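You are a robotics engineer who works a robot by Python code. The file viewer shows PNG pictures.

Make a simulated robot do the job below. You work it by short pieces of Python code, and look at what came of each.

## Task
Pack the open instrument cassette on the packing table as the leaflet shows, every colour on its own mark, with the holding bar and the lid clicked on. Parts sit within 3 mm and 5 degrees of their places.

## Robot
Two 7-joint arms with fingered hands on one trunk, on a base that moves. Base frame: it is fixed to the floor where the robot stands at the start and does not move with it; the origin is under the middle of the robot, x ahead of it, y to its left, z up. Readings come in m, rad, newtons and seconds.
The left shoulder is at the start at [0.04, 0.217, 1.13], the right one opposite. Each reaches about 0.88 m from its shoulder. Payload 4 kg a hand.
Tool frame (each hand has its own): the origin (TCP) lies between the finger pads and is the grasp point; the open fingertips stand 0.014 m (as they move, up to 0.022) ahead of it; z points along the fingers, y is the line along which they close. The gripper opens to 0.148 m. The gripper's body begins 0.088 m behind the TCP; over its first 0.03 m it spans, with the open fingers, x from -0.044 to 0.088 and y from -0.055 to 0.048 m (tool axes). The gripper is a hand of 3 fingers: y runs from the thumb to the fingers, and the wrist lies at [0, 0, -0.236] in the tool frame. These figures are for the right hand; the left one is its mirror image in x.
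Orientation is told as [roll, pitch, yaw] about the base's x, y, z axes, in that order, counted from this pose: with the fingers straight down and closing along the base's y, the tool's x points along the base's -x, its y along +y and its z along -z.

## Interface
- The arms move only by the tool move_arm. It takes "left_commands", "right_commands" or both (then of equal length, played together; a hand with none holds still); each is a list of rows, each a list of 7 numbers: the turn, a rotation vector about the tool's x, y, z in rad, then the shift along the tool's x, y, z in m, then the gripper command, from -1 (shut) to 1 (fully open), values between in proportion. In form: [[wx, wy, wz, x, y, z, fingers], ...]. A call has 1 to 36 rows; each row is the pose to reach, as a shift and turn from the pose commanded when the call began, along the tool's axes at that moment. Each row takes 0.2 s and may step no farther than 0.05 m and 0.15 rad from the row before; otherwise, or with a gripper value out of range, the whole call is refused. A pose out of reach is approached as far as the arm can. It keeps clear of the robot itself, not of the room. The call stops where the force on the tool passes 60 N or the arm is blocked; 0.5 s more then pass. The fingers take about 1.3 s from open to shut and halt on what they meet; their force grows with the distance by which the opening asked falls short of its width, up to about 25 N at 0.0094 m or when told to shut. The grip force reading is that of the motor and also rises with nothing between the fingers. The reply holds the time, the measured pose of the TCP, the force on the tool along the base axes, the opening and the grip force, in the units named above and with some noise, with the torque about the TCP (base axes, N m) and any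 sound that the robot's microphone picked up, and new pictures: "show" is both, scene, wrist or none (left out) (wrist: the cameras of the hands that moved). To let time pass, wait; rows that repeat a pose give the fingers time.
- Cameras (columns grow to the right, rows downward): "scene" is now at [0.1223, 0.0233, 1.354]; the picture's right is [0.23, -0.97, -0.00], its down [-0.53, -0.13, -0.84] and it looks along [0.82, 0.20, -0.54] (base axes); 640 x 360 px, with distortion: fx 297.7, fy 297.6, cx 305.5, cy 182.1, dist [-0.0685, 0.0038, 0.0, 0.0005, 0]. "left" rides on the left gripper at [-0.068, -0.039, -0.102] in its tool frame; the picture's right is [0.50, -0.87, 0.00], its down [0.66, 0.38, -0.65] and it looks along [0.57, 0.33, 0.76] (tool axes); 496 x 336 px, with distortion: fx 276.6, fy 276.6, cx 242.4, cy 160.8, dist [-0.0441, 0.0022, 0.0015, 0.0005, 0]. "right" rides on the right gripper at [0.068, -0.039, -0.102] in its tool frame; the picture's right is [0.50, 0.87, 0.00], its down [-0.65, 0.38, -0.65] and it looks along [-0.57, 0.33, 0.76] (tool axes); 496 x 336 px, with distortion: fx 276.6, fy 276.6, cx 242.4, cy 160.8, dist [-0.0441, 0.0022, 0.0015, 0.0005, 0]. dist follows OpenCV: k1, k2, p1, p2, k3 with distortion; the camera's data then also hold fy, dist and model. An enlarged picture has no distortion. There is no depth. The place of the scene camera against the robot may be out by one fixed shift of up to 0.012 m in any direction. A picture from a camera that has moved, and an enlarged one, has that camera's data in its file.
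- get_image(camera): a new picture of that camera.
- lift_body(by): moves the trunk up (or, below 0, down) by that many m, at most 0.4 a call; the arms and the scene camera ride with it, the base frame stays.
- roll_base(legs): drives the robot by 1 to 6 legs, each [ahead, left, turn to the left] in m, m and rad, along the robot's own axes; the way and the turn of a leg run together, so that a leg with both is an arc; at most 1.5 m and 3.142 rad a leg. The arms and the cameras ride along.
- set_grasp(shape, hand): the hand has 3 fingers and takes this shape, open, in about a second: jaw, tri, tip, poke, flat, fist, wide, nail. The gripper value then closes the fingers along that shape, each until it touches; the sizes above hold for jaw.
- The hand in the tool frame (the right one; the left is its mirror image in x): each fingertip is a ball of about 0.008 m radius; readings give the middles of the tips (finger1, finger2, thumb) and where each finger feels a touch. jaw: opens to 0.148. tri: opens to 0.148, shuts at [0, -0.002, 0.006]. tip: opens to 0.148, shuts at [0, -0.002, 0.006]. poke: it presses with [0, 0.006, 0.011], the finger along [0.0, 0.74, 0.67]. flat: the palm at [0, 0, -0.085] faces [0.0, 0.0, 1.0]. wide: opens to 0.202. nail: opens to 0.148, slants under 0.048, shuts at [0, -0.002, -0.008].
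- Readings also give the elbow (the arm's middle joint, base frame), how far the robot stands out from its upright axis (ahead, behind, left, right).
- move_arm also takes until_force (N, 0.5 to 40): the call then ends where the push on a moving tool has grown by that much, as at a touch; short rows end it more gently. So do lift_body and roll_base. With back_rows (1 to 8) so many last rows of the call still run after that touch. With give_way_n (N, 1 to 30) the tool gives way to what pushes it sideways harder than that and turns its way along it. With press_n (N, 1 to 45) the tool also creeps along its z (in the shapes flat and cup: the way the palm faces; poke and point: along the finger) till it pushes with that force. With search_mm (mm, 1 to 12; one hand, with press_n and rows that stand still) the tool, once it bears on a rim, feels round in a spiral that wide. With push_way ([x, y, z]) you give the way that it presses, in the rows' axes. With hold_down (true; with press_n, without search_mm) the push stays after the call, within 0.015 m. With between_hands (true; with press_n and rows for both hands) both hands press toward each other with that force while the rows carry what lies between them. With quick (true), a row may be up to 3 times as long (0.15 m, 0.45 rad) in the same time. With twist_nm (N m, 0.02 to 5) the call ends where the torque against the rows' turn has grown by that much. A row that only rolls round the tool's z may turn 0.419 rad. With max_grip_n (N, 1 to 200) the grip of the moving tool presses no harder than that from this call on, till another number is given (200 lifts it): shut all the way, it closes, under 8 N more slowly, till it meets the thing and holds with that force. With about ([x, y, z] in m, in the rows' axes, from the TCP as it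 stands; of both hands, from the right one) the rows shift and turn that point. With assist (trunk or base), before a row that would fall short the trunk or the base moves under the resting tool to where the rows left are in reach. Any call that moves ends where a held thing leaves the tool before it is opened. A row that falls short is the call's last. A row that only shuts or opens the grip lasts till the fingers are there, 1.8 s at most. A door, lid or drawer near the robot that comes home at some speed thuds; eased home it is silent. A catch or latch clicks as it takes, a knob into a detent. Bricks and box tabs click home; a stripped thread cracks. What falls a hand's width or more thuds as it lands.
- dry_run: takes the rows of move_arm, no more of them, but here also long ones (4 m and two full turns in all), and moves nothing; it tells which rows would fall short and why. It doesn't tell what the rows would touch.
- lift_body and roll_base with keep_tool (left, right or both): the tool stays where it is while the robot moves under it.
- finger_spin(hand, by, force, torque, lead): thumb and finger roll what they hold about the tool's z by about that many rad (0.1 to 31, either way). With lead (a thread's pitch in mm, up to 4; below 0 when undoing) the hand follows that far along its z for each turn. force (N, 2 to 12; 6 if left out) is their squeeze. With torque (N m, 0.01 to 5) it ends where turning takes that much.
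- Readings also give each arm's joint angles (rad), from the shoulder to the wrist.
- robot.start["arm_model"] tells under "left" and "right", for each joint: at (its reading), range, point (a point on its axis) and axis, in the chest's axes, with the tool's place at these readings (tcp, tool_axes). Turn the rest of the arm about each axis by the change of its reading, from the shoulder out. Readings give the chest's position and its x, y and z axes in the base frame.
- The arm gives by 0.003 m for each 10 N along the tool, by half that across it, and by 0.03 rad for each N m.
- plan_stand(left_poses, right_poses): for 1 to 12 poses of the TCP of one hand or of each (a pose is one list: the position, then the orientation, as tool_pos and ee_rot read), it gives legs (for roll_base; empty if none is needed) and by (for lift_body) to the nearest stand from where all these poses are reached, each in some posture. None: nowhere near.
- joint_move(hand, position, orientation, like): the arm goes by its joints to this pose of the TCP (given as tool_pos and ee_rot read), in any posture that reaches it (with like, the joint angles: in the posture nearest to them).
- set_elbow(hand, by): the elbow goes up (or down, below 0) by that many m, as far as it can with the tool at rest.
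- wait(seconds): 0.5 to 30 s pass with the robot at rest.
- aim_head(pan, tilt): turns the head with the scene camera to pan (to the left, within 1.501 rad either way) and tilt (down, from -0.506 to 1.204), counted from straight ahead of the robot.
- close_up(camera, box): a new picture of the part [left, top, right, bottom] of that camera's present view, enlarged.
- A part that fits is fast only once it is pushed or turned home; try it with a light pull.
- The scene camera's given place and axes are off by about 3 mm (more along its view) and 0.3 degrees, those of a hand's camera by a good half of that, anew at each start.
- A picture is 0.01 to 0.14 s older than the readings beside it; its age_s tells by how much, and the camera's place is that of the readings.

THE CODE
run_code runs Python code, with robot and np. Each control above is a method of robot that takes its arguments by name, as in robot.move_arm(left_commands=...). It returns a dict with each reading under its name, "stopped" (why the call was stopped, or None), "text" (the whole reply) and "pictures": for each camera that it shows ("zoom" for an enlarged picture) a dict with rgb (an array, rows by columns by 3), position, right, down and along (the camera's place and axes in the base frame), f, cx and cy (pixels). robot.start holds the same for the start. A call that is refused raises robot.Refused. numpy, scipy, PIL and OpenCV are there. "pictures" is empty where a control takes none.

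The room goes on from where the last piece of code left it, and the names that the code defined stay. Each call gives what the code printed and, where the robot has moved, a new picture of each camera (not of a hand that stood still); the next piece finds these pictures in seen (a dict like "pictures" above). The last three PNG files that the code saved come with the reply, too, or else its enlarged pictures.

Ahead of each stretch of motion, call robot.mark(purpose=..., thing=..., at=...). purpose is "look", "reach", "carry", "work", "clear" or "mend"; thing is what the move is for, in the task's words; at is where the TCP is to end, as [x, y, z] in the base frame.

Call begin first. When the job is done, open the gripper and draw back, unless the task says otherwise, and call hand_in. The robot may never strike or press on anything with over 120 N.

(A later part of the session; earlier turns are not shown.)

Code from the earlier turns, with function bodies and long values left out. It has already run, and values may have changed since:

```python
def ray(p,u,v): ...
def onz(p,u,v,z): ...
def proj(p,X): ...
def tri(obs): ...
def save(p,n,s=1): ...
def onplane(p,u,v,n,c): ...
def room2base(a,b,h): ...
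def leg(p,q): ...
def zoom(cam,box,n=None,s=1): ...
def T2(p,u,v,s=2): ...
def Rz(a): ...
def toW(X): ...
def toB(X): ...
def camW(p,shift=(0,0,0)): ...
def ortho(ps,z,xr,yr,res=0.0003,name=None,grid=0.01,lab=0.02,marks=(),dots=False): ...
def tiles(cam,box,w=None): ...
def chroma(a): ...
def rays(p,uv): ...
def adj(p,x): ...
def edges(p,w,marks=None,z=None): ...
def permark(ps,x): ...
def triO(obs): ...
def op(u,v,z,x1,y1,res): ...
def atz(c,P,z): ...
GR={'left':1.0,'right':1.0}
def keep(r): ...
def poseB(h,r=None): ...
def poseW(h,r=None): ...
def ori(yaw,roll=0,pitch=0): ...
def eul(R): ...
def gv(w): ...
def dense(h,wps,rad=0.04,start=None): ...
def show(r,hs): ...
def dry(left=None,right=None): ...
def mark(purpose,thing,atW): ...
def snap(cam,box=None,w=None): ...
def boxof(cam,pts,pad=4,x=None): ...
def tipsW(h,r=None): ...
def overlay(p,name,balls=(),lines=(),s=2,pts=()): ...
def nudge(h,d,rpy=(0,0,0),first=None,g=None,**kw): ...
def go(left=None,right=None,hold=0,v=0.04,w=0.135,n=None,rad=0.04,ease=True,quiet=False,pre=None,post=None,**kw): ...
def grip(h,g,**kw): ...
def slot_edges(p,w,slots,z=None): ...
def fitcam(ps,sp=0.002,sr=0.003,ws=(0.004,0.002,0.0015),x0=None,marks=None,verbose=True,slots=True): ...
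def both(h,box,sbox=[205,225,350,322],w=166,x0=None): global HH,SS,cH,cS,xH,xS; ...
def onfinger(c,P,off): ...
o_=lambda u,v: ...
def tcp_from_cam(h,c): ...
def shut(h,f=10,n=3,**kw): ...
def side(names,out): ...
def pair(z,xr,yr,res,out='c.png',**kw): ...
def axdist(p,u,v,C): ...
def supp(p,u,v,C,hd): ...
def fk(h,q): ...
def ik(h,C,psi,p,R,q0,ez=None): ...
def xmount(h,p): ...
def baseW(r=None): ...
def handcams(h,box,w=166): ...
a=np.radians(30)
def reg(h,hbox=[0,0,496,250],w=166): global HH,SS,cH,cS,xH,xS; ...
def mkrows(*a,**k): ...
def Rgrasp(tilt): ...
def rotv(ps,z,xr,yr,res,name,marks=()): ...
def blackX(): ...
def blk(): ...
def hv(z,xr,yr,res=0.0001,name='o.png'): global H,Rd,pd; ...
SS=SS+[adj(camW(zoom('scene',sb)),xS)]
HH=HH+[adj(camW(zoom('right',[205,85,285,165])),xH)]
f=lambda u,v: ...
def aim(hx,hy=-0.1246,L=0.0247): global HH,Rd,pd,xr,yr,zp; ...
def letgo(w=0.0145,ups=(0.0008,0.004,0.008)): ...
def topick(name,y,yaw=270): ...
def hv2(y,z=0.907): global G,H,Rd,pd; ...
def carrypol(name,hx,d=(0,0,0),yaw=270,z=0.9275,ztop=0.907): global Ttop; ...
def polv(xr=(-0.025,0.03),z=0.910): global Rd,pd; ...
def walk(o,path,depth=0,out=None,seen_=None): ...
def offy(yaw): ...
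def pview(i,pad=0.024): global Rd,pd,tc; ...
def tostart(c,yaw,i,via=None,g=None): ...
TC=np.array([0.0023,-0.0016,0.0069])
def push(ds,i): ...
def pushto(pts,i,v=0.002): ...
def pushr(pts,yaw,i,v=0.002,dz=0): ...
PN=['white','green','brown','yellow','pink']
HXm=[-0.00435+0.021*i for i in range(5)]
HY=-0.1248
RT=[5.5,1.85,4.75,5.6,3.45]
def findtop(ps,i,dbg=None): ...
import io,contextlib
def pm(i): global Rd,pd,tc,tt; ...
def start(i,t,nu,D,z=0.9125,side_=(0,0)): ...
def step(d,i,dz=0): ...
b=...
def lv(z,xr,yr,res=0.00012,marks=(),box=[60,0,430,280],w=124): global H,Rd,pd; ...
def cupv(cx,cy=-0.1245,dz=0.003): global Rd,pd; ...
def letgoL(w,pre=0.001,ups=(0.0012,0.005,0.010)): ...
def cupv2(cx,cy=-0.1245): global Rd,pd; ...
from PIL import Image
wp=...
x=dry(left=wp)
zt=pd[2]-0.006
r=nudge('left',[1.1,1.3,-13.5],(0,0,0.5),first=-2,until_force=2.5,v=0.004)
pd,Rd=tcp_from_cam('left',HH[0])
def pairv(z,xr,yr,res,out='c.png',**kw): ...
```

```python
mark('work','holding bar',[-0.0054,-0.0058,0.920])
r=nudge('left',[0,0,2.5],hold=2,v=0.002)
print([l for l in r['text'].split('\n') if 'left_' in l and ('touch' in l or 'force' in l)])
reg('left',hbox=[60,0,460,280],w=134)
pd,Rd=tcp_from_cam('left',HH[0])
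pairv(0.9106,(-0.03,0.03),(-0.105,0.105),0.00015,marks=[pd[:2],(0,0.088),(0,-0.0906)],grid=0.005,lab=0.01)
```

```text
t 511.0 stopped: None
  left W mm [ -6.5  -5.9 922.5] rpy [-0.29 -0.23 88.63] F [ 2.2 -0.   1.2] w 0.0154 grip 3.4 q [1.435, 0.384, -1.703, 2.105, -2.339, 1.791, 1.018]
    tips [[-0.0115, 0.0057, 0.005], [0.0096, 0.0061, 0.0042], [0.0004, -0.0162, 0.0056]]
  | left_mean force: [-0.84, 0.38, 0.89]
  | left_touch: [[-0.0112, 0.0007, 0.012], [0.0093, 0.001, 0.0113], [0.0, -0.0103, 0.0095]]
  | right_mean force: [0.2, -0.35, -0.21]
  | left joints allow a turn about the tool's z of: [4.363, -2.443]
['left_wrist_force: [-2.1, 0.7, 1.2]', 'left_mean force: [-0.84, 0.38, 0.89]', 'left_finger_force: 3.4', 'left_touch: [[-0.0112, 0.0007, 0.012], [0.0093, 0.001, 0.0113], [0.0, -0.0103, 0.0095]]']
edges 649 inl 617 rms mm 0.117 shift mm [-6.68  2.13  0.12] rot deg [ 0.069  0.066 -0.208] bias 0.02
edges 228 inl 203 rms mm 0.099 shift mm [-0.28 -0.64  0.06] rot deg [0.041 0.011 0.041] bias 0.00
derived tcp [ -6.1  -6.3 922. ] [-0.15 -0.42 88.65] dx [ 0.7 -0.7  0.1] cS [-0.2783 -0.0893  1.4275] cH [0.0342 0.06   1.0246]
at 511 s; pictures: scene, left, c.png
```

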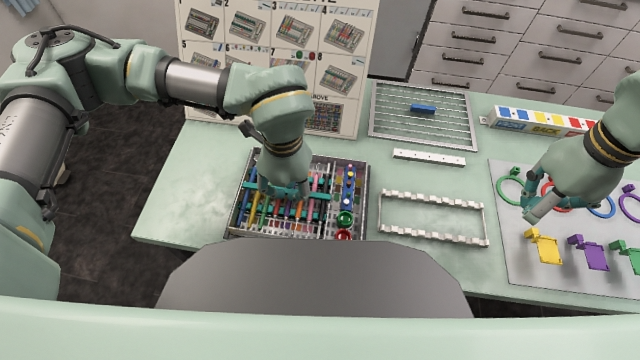

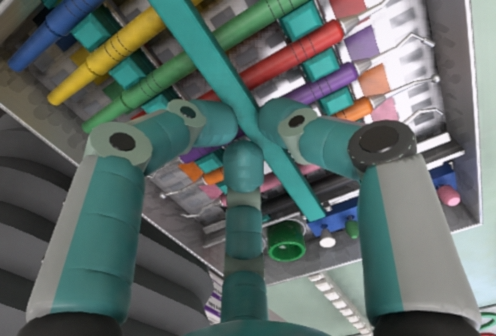

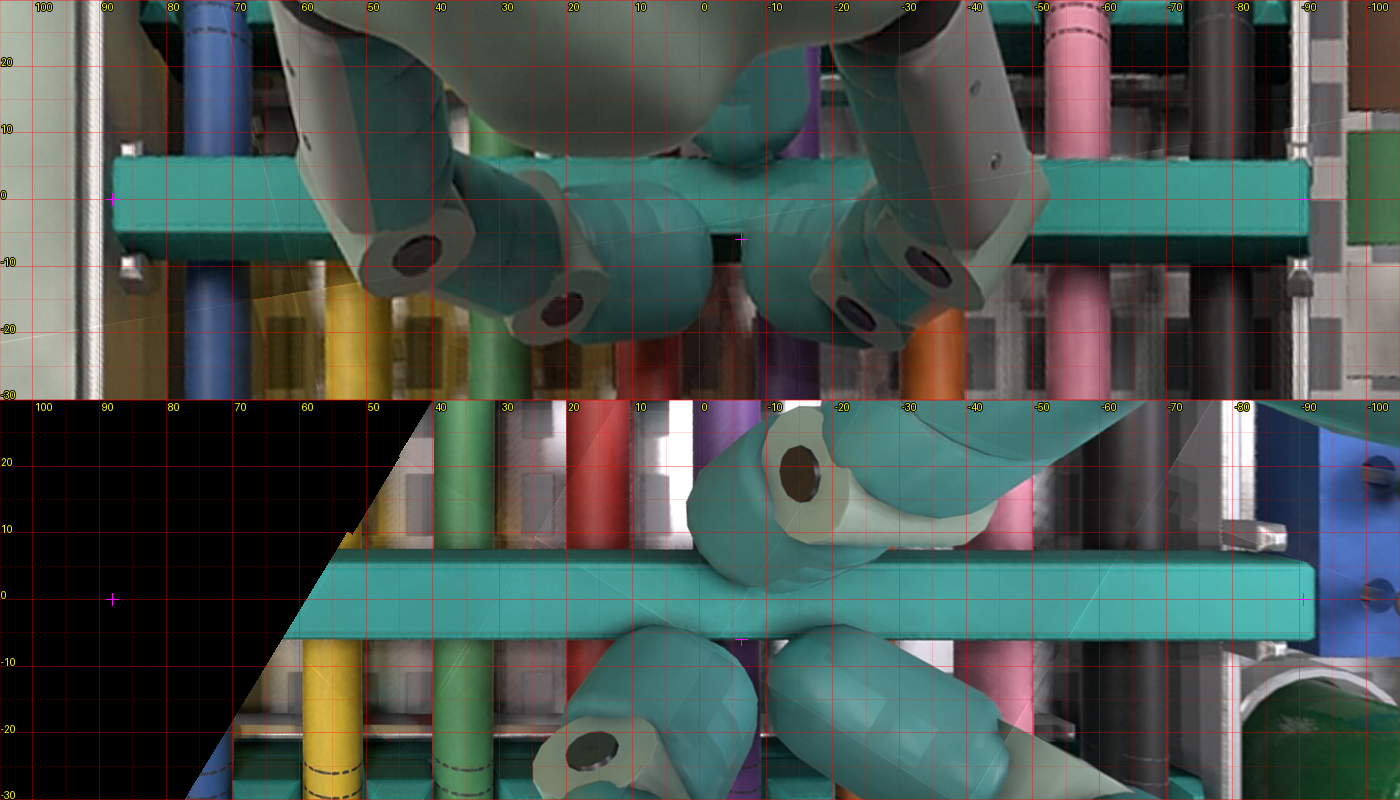

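```python
p0,R0=poseW('left')
park=np.array([-0.06,0.27,1.03])
mark('clear','holding bar',park)
wp=[(p0+[0,0,0.004],R0,gv(0.028)),(p0+[0,0,0.04],R0,gv(0.04)),(park,ori(50),gv(0.07))]
x=dry(left=wp)
if 'every row' in x['text']: r=go(left=wp,v=0.04,rad=0.02,max_grip_n=25)
print(TC,HXm,HY,PN)
```

```text
11 every row is in reach
left fingertips at the last pose, as now bent (base frame): [[0.776, -0.054, 1.026], [0.793, -0.044, 1.026], [0.774, -0.03, 1.024]]
t 513.7 stopped: None
  left W mm [ -61.3  270.8 1026.5] rpy [ 0.17  0.29 50.3 ] F [-0.4 -1.5  0. ] w 0.069 grip 0.1 q [1.845, 1.232, -1.82, 2.271, -2.075, 1.841, -0.391]
    tips [[-0.037, 0.0206, 0.0059], [0.0362, 0.0215, 0.0058], [0.0004, -0.0428, 0.0064]]
  | left joints allow a turn about the tool's z of: [2.618, -3.491]
[ 0.0023 -0.0016  0.0069] [-0.00435, 0.01665, 0.03765, 0.05865, 0.07965] -0.1248 ['white', 'green', 'brown', 'yellow', 'pink']
at 514 s; pictures: scene, left
```

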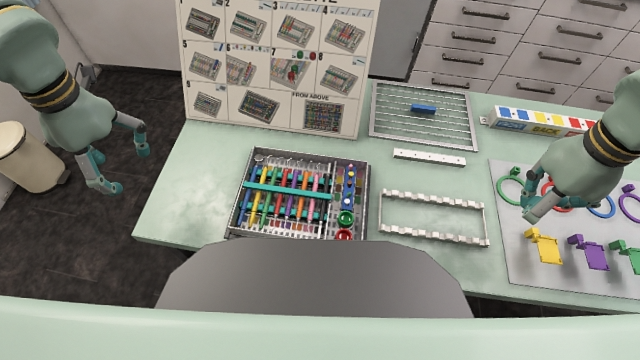

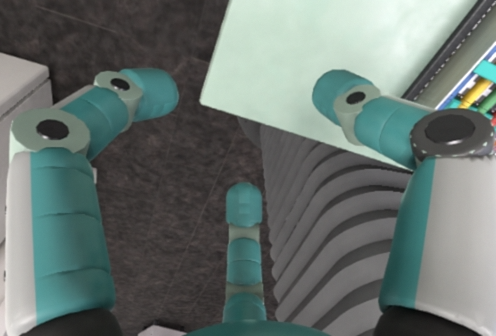

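```python
reg(None)
ortho(SS,0.903,(-0.085,0.105),(-0.17,0.10),0.0002,'o.png',grid=None)
for i in range(5): print(PN[i],findtop(SS,i,'u%d.png'%i))
side(['u%d.png'%i for i in range(5)],'c.png')
zoom('scene',boxof('scene',[[x,y,0.9] for x in(-0.02,0.095) for y in(-0.1,-0.15)],pad=3),'z.png',2)
```

```text
edges 866 inl 806 rms mm 0.123 shift mm [-6.91  2.94 -0.16] rot deg [-0.007  0.038 -0.228] bias 0.03
white (array([0.2, 2.3]), 67.09)
green (array([-2.2, -1.5]), 111.11)
brown (array([2.1, 0.9]), 56.8)
yellow (array([ 2.4, -0.1]), 68.32)
pink (array([1.6, 2.3]), 52.9)
at 514 s; pictures: o.png, z.png
```

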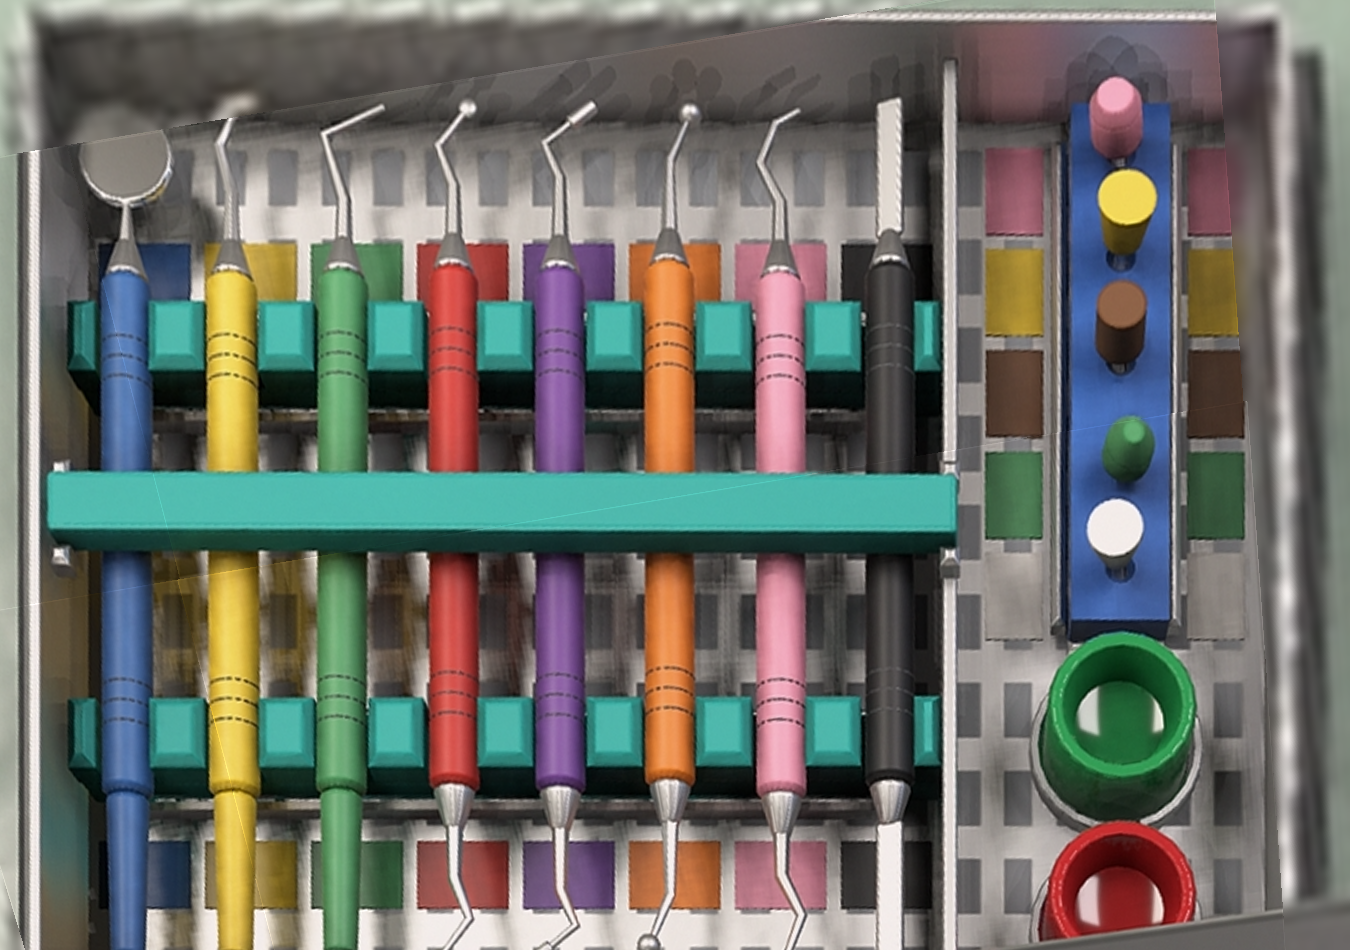

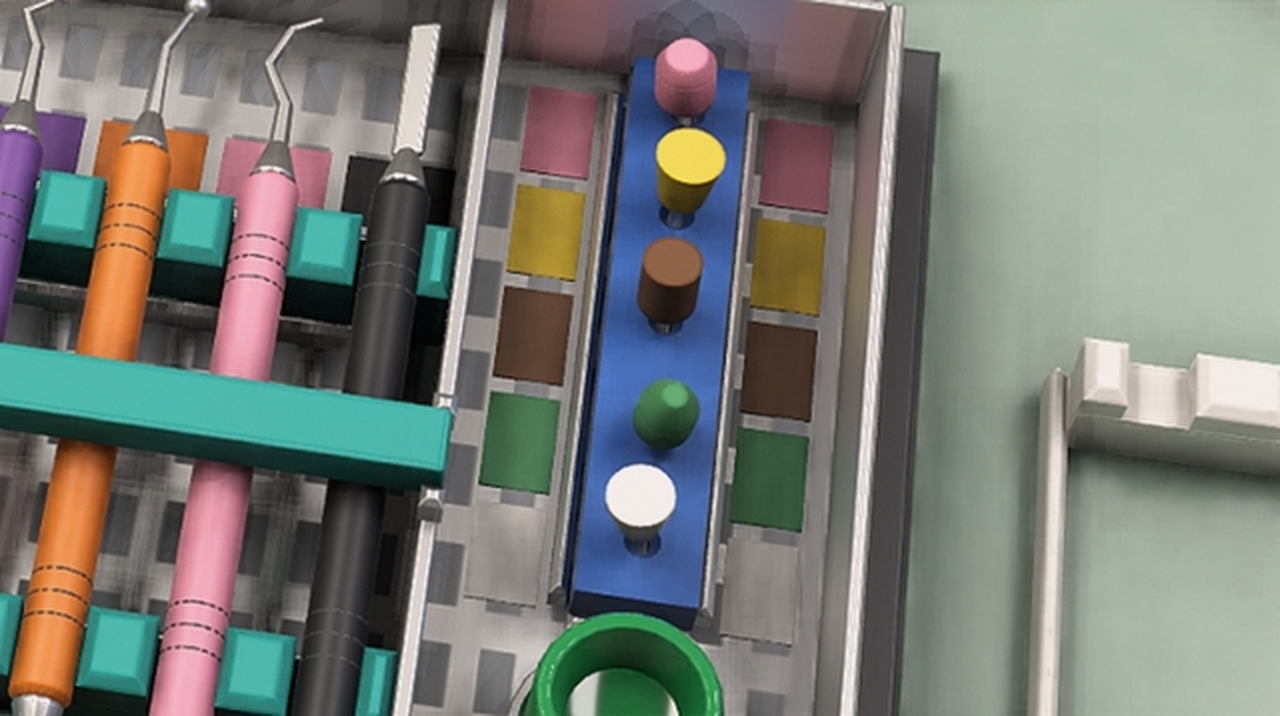

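```python
YW=92
def above(i,t,z,yaw=YW):
    c=np.r_[np.array([HXm[i],HY])+np.array(t)*1e-3,z];R1=ori(yaw);return c-R1@TC-offy(yaw),R1
p1,R1=above(0,(0.2,2.3),0.9225)
p0,R0=poseW('right')
wp=[(np.r_[p1[:2]+[0,-0.03],0.96],R1,None),(p1+[0,0,0.012],R1,None),(p1,R1,None)]
x=dry(right=wp);print(GR)
if 'every row' in x['text']:
    mark('mend','white polisher',p1)
    r=go(right=wp,v=0.035,rad=0.015,hold=1)
    pview(0)
```

```text
10 every row is in reach
right fingertips at the last pose, as now bent (base frame): [[0.862, 0.363, 0.963], [0.852, 0.33, 0.963], [0.848, 0.349, 0.925]]
{'left': -0.054054054054053946, 'right': -0.7027027027027026}
t 516.4 stopped: None
  right W mm [  -5.1 -123.2  932.2] rpy [-0.17  0.17 91.9 ] F [ 0.3 -0.3  0.6] w 0.0 grip 0.1 q [1.22, 0.438, -1.424, 2.194, -2.604, 2.18, 1.049]
    tips [[0.0168, 0.0094, -0.0321], [-0.0171, 0.0081, -0.0312], [-0.0004, -0.0001, 0.0069]]
  | right joints allow a turn about the tool's z of: [2.094, -4.712]
edges 668 inl 614 rms mm 0.133 shift mm [-7.14  3.16 -0.33] rot deg [-0.028  0.001 -0.222] bias 0.04
edges 420 inl 384 rms mm 0.100 shift mm [-2.64  2.97 -3.37] rot deg [ 0.095  0.176 -0.009] bias 0.01
derived tcp [  -6.6 -119.8  930.1] [ 0.06  0.24 91.89] dx [-1.4 -0.1 -0.4] cS [-0.2793 -0.0847  1.4263] cH [ 0.0347 -0.1861  1.0323]
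thumb centre [  -4.9 -122.1  923.2]
at 516 s; pictures: scene, right, c.png
```

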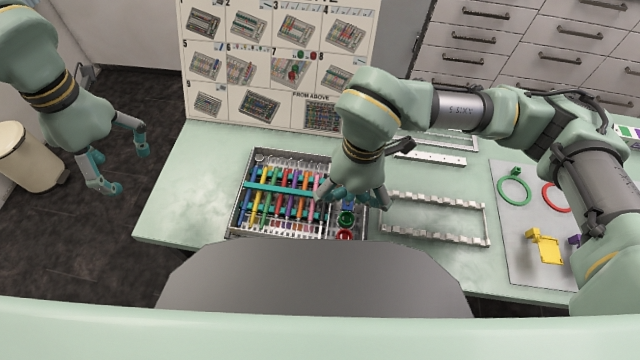

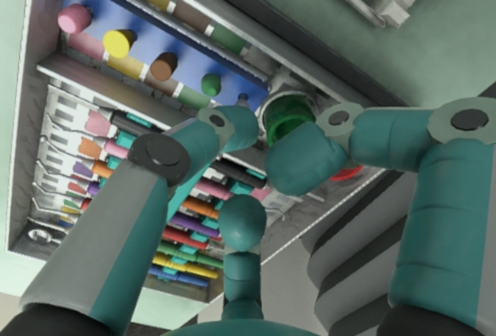

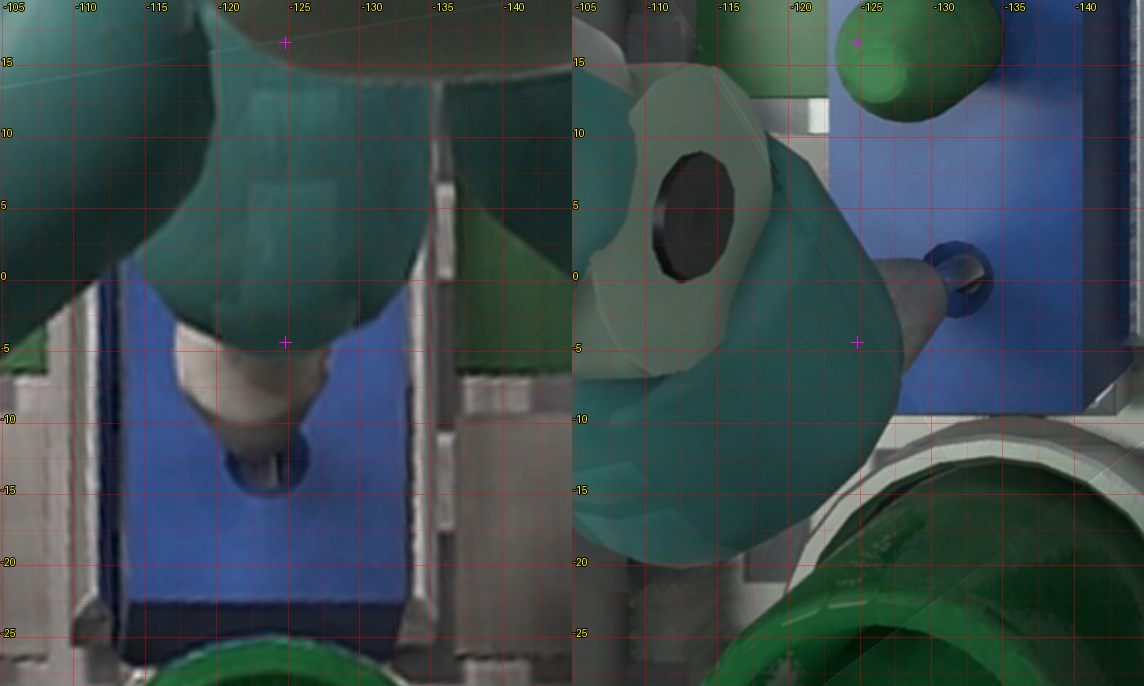

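```python
def look(i,pad=0.014,prn=True):
    global pd,Rd,tc
    with contextlib.redirect_stdout(io.StringIO()): reg('right',[0,0,496,250],w=124)
    pd,Rd=tcp_from_cam('right',HH[0]);tc=pd+Rd@TC
    print(PN[i],'thumb rel',np.round((tc-np.r_[HXm[i],HY,0])*1e3,2),'scene top',findtop(SS,i)[0],'hand top',findtop(HH,i)[0])
    xr=(HXm[i]-pad,HXm[i]+pad);yr=(HY-pad,HY+pad)
    for ps,n in((SS,'t1.png'),(HH,'t2.png')): ortho(ps,0.910,xr,yr,0.00005,n,marks=[(x,HY) for x in HXm],grid=0.0025,lab=0.005)
    side(['t1.png','t2.png'],'c.png')
def tch(r): print([l for l in r['text'].split('\n') if l.startswith('right_touch') or l.startswith('right_mean')])
r=nudge('right',[0,0,-5.3],v=0.002,hold=2,until_force=1.5);tch(r);look(0)
```

```text
t 518.2 stopped: stopped in row 7 (right hand): the force on the tool changed by as much as was asked; the commanded pose now lies on the row's line, as far along as the tool got
  right W mm [  -5.2 -123.4  925.6] rpy [-0.11  0.23 91.9 ] F [ 0.6 -0.5  1.9] w 0.0 grip 0.0 q [1.232, 0.442, -1.47, 2.185, -2.58, 2.115, 1.087]
    tips [[0.0168, 0.0094, -0.0321], [-0.0171, 0.0081, -0.0312], [-0.0005, 0.0004, 0.0049]]
  | left_mean force: [0.78, 0.29, -0.08]
  | right_mean force: [0.2, 0.0, 0.55]
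  | right_touch: [-, -, [0.0048, 0.0021, 0.0149]]
  | right joints allow a turn about the tool's z of: [2.094, -4.712]
  | stopped in row 7 (right hand): the force on the tool changed by as much as was asked; the commanded pose now lies on the row's line, as far along as the tool got
['right_mean force: [0.2, 0.0, 0.55]', 'right_touch: [-, -, [0.0048, 0.0021, 0.0149]]']
white thumb rel [ -0.42   3.74 917.5 ] scene top [-0.2  1.3] hand top [ 0.6 -3.2]
at 518 s; pictures: scene, right, c.png
```

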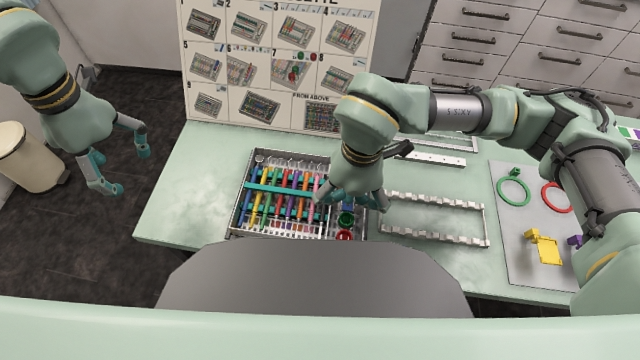

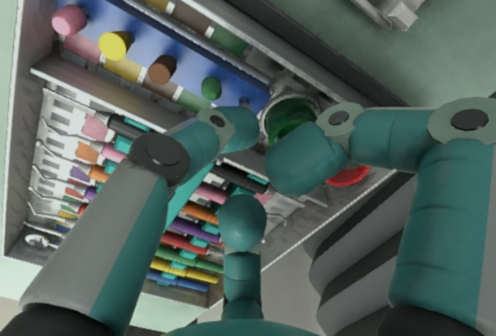

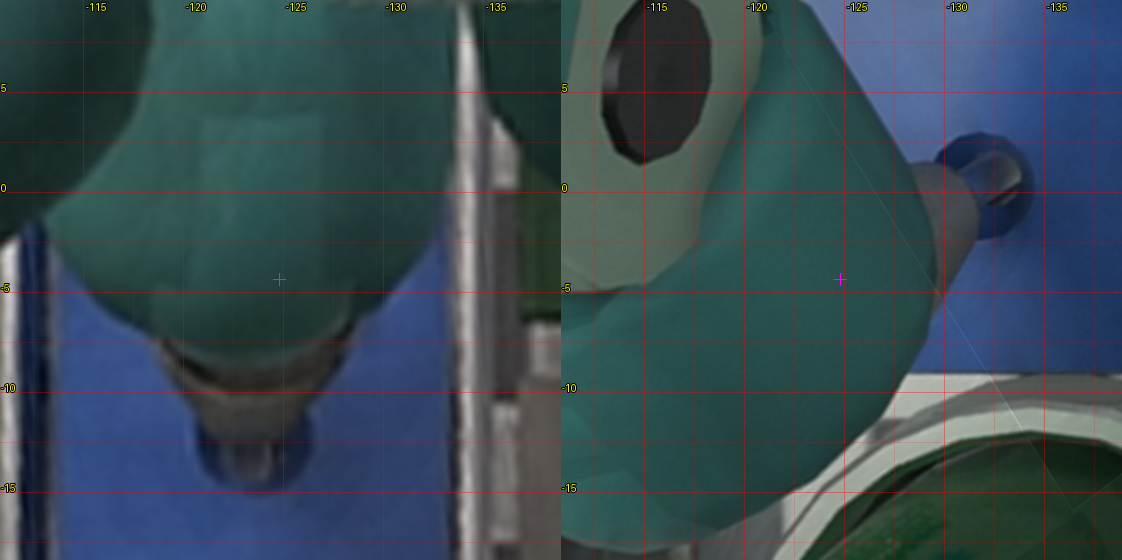

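```python
def drag(i,ds,hold=1):
    p0,R0=poseW('right');wp=[(p0+np.array(list(d)+[0]*(3-len(d)))*1e-3,R0,None) for d in ds]
    r=go(right=wp,v=0.0015,rad=0.0002,hold=hold,quiet=True);tch(r);print(r['right_fingertips'][2]);look(i)
drag(0,[(2.2,0)])
```

```text
['right_touch: [-, -, [0.0053, 0.0019, 0.0152]]']
[0.0007, 0.0001, 0.0057]
white thumb rel [  1.35   4.46 917.84] scene top [1.5 1.9] hand top [-1.1 -2.3]
at 519 s; pictures: scene, c.png
```

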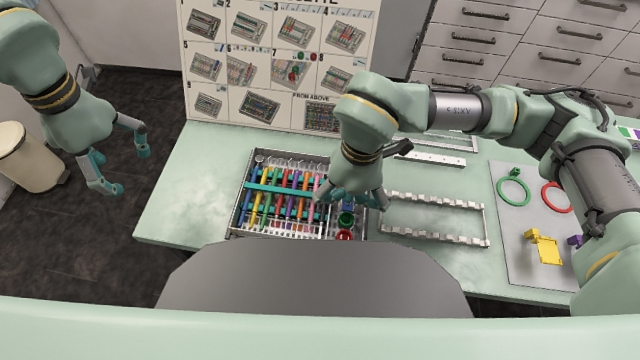

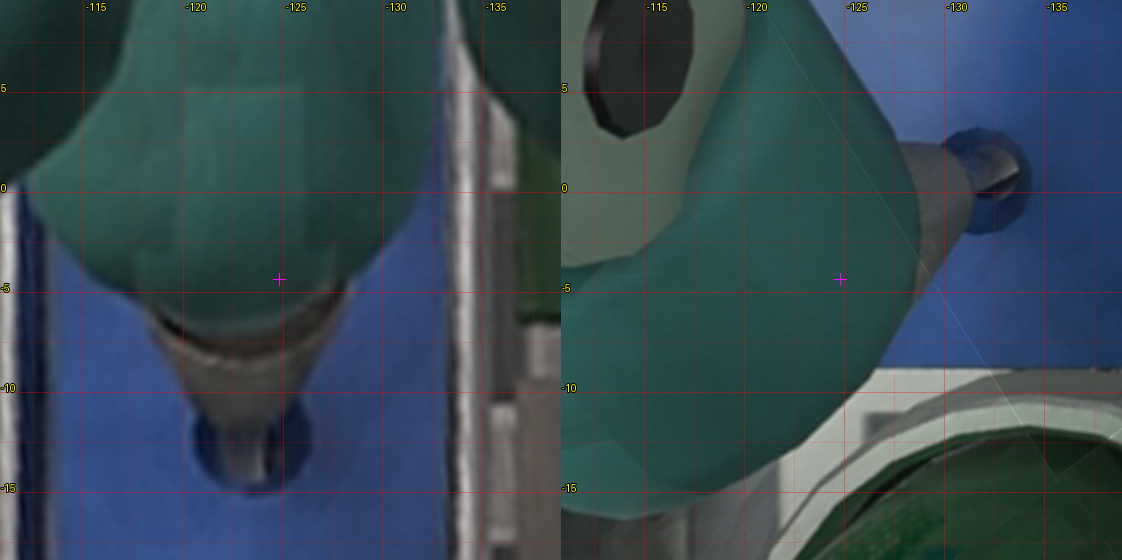

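```python
drag(0,[(-2.6,-2.8)])
```

```text
['right_touch: [-, -, [-0.005, 0.0007, 0.0141]]']
[0.0007, 0.0001, 0.0057]
white thumb rel [ -1.81   0.62 917.62] scene top [-1.4 -0.8] hand top [ 2.5 -3. ]
at 522 s; pictures: scene, right, c.png
```

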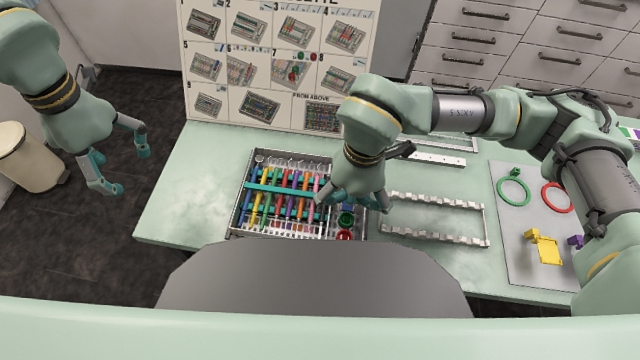

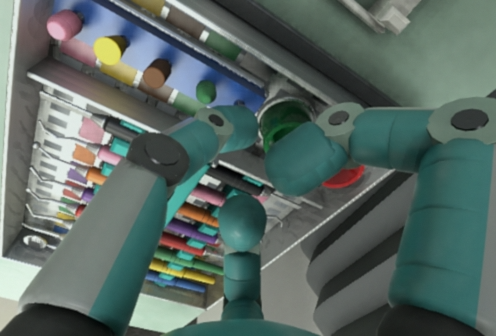

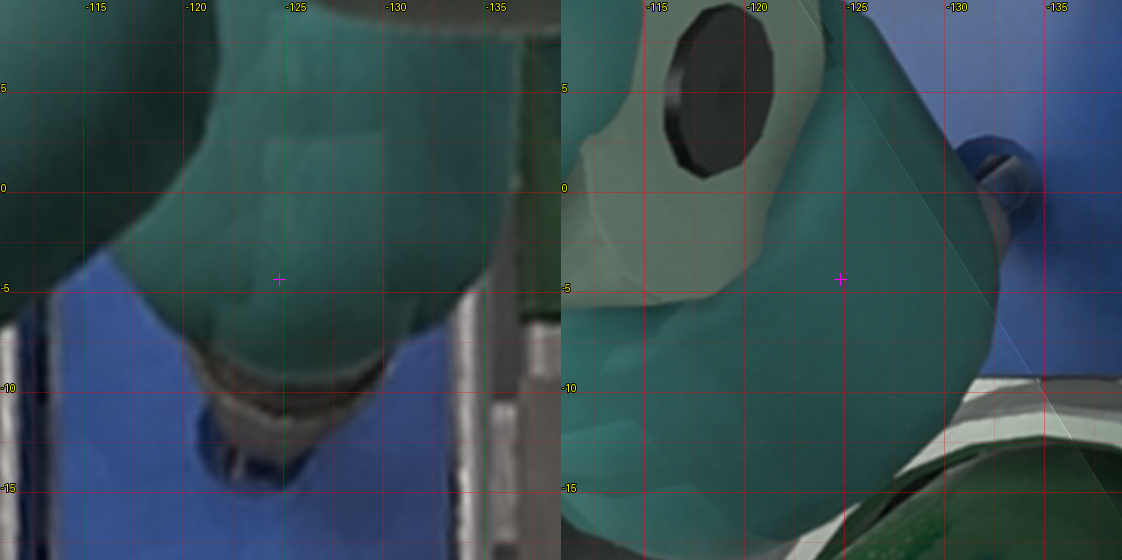

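```python
def hop(i,t,z=0.9235,up=0.010):
    p0,R0=poseW('right')
    d=np.r_[np.array([HXm[i],HY])+np.array(t)*1e-3,z]-tc
    mark('mend',PN[i]+' polisher',p0+d)
    wp=[(p0+[0,0,0.004],R0,None),(p0+[0,0,up],R0,None),(p0+np.r_[d[:2],up],R0,None),(p0+d,R0,None)]
    r=go(right=wp,v=0.005,rad=0.003,hold=1,quiet=True);tch(r)
hop(1,(-1.8,-0.3))
look(0)
```

```text
[]
white thumb rel [ 20.14  -1.54 922.71] scene top [-1.8 -0.6] hand top [-2.4 -0.4]
at 524 s; pictures: scene, right, c.png
```

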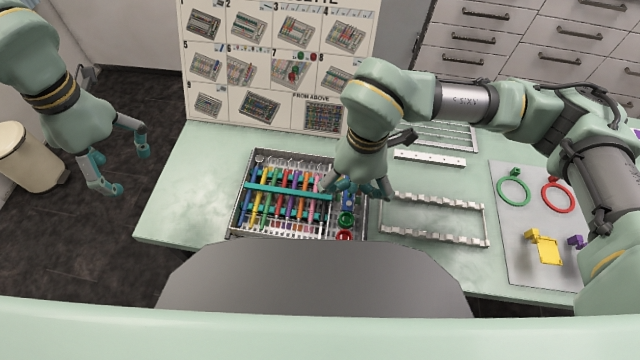

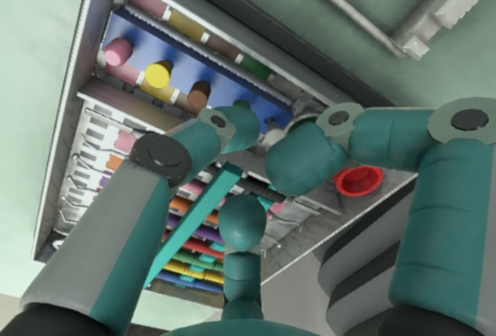

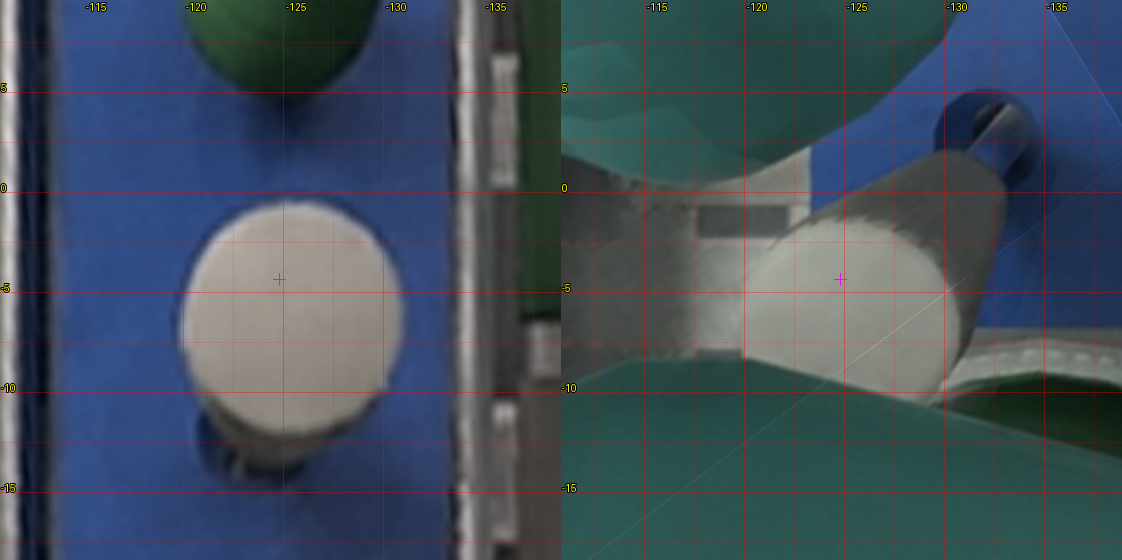

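```python
ortho(HH,0.8935,(-0.016,0.090),(-0.137,-0.102),0.00008,'t1.png',marks=[(x,HY) for x in HXm],grid=None)
ortho(SS,0.8935,(-0.016,0.090),(-0.142,-0.107),0.00008,'t2.png',marks=[(x,HY) for x in HXm],grid=None)
side(['t1.png','t2.png'],'c.png')
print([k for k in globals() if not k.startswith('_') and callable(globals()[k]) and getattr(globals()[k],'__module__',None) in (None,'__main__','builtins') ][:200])
print(RT)
```

```text
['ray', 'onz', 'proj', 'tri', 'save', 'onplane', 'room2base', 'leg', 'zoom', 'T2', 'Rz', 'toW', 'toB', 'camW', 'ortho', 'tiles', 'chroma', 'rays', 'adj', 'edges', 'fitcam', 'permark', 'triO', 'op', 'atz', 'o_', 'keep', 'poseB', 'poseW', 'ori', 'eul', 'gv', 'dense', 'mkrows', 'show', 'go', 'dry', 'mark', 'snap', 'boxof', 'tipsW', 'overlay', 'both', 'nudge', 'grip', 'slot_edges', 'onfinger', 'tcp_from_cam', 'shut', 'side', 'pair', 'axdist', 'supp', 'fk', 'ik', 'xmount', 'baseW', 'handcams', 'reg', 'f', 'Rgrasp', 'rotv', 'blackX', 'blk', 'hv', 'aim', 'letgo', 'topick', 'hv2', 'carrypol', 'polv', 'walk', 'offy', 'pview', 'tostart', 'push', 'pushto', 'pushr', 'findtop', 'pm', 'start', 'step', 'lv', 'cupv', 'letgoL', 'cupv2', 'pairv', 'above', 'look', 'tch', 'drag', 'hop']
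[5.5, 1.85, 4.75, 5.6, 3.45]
at 524 s; pictures: c.png
```

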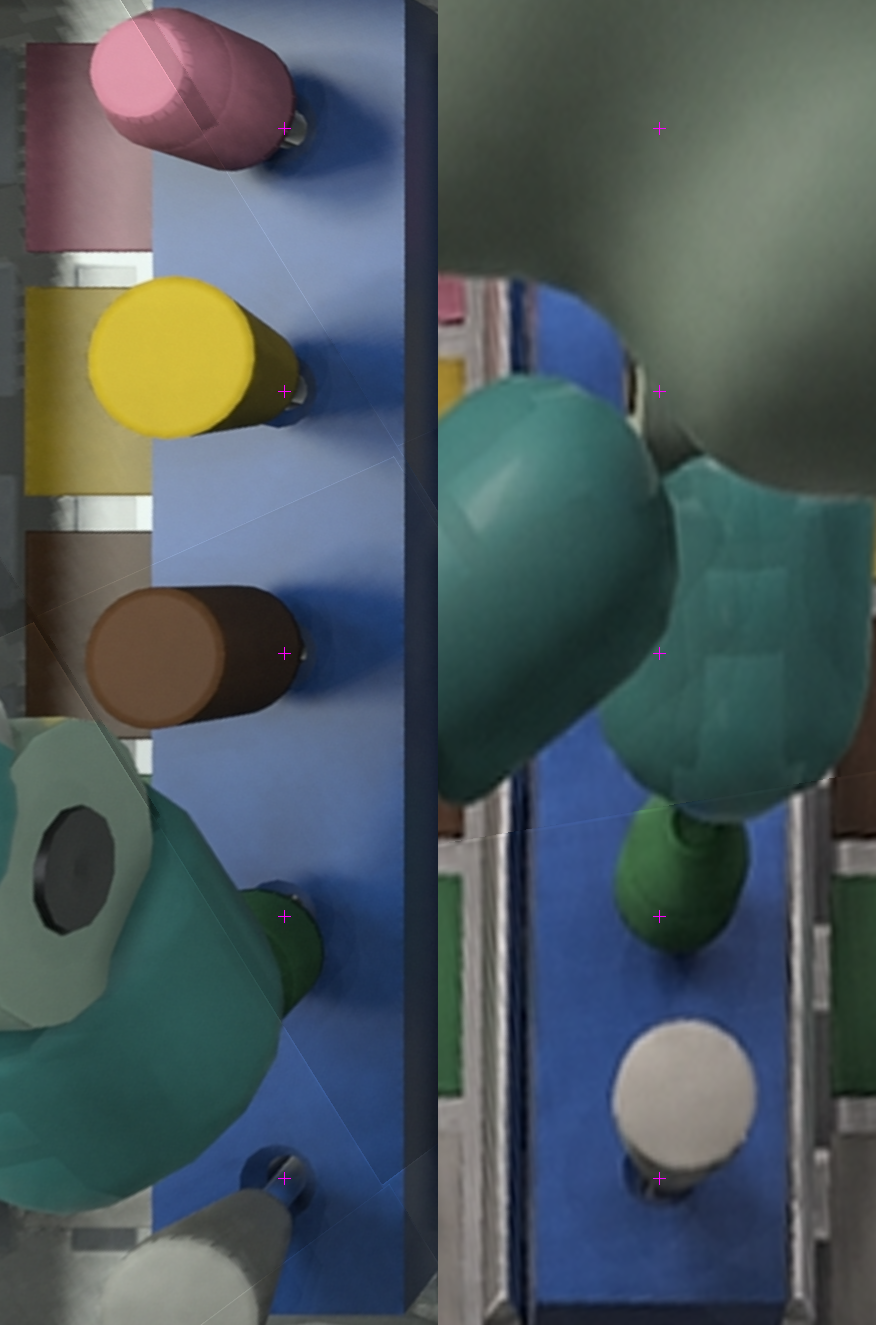

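```python
def down(i,t,z=0.918):
    p0,R0=poseW('right')
    d=np.r_[np.array([HXm[i],HY])+np.array(t)*1e-3,z]-tc
    wp=[(p0+np.r_[d[:2],min(0,d[2]+0.003)],R0,None),(p0+d,R0,None)]
    r=go(right=wp,v=0.002,rad=0.0005,hold=1,quiet=True);tch(r);print(r['right_fingertips'][2]);look(i)
down(1,(-3.5,-1.3))
```

```text
[]
[0.0007, 0.0001, 0.0057]
green thumb rel [ -3.7   -1.43 919.03] scene top [-3.2  3.1] hand top [0.8 3.2]
at 525 s; pictures: scene, right, c.png
```

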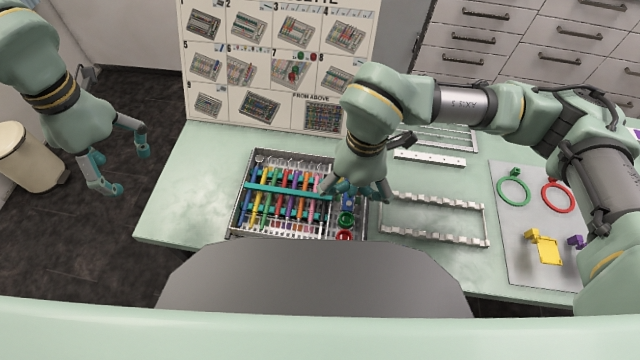

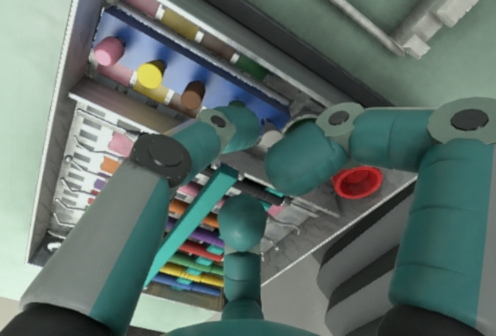

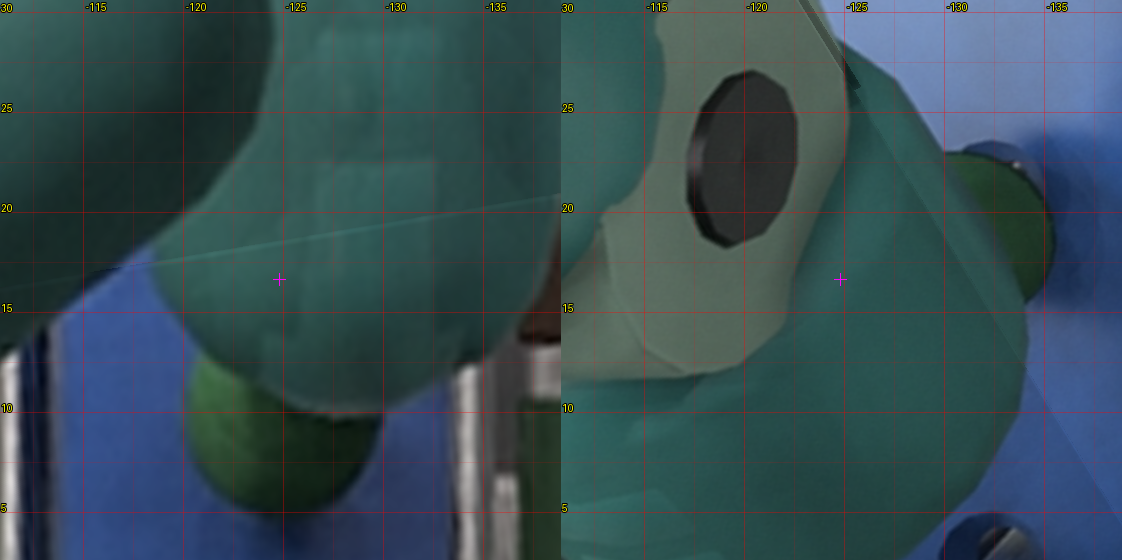

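```python
drag(1,[(0,0,-1.9)])
```

```text
[]
[0.0007, 0.0001, 0.0057]
green thumb rel [ -3.71  -0.66 917.68] scene top [3.2 3.2] hand top [1.2 3.2]
at 526 s; pictures: scene, c.png
```

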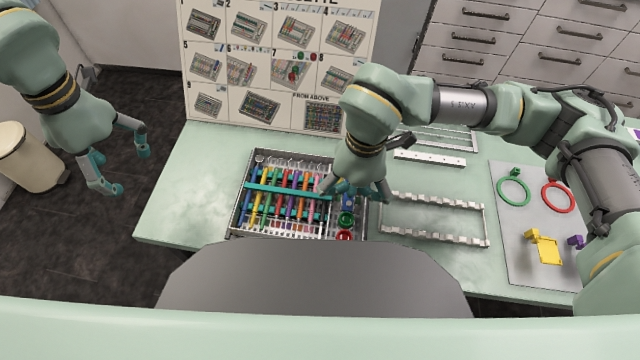

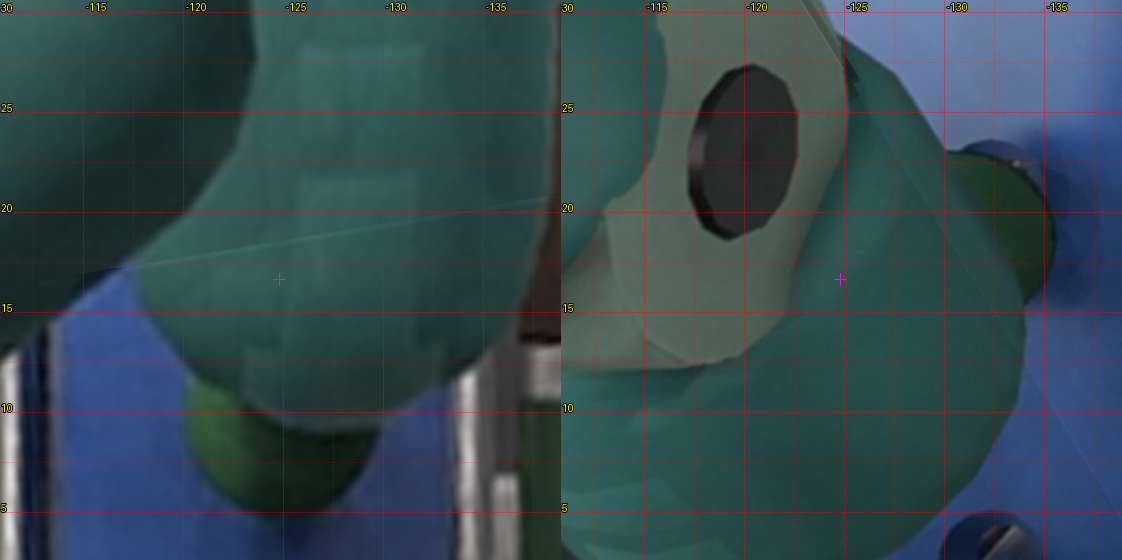

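```python
drag(1,[(0,0,-1.4)])
```

```text
['right_touch: [-, -, [-0.0002, -0.0004, 0.013]]']
[-0.0004, 0.0016, 0.0064]
green thumb rel [ -3.56  -0.74 915.73] scene top [3.2 3.2] hand top [1.5 3.2]
at 527 s; pictures: scene, c.png
```

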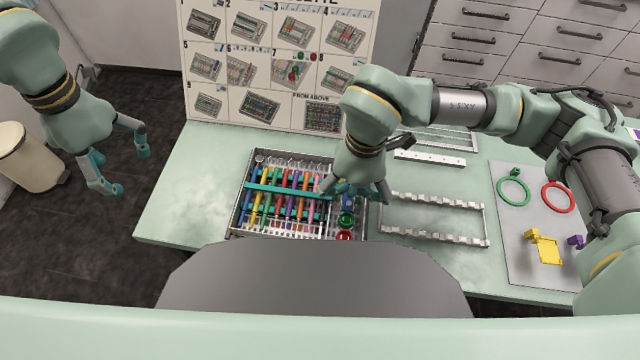

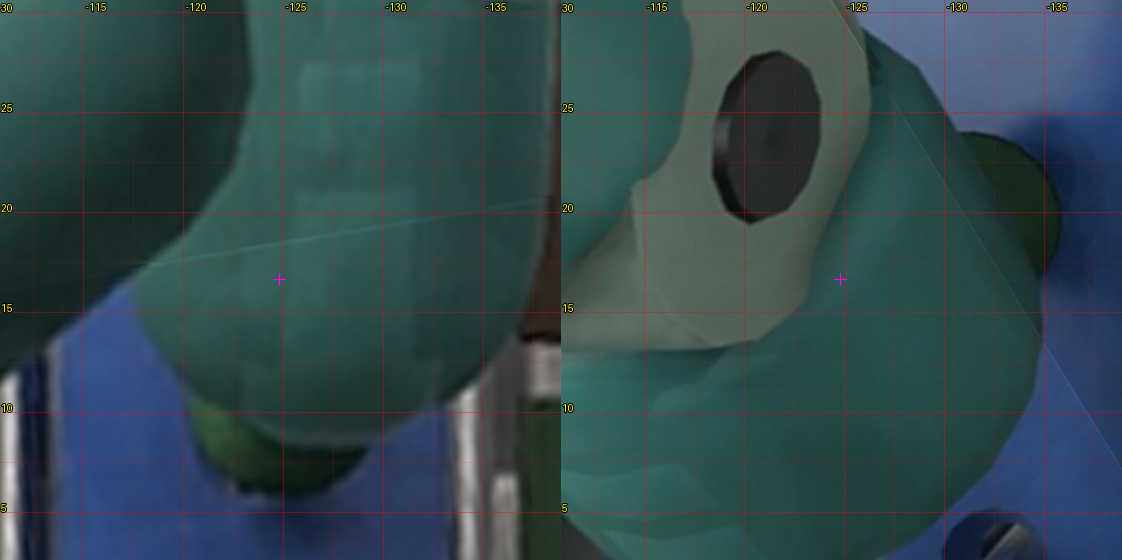

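```python
drag(1,[(1.4,2.5)])
```

```text
['right_touch: [-, -, [-0.0005, -0.0018, 0.0124]]']
[0.0001, 0.0, 0.0062]
green thumb rel [ -3.15   2.27 916.04] scene top [3.2 3.2] hand top [3.2 3.2]
at 528 s; pictures: scene, c.png
```

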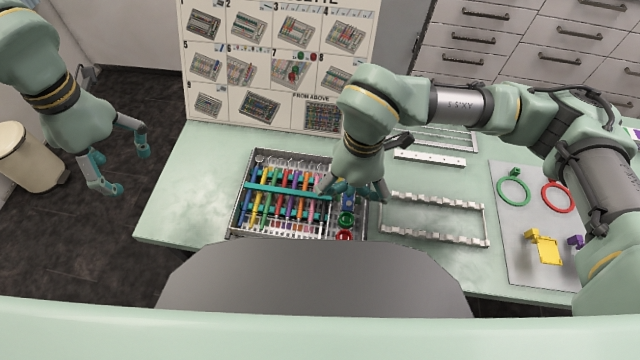

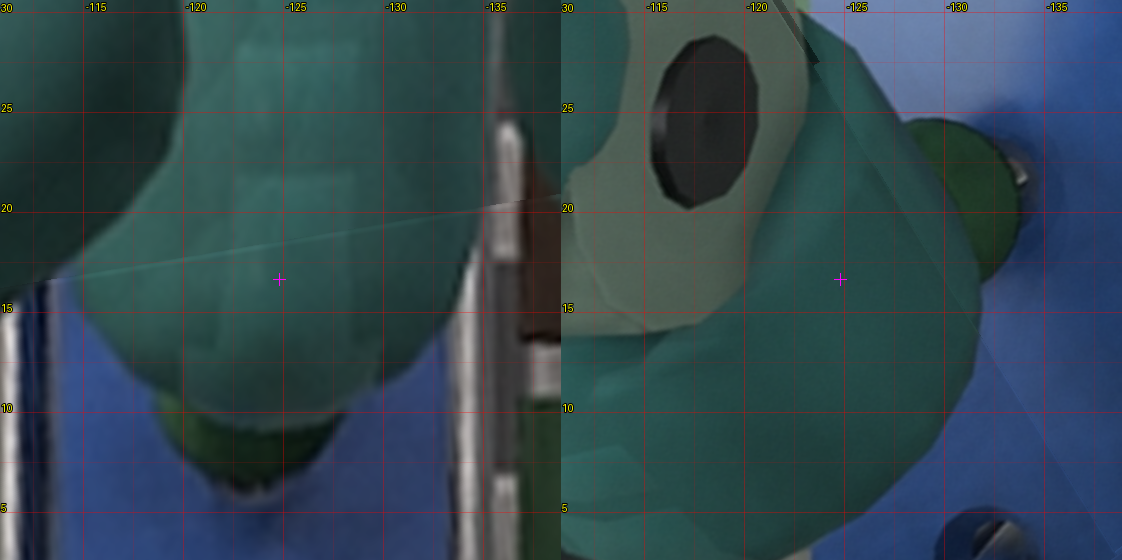

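```python
hop(2,(4.8,2.4),z=0.9215,up=0.009)
look(1)
print(np.round((tc-np.r_[HXm[2],HY,0])*1e3,2))
```

```text
[]
green thumb rel [ 27.84   2.46 920.78] scene top [0.9 0.9] hand top [ 3.2 -3. ]
[  6.84   2.46 920.78]
at 531 s; pictures: scene, right, c.png
```

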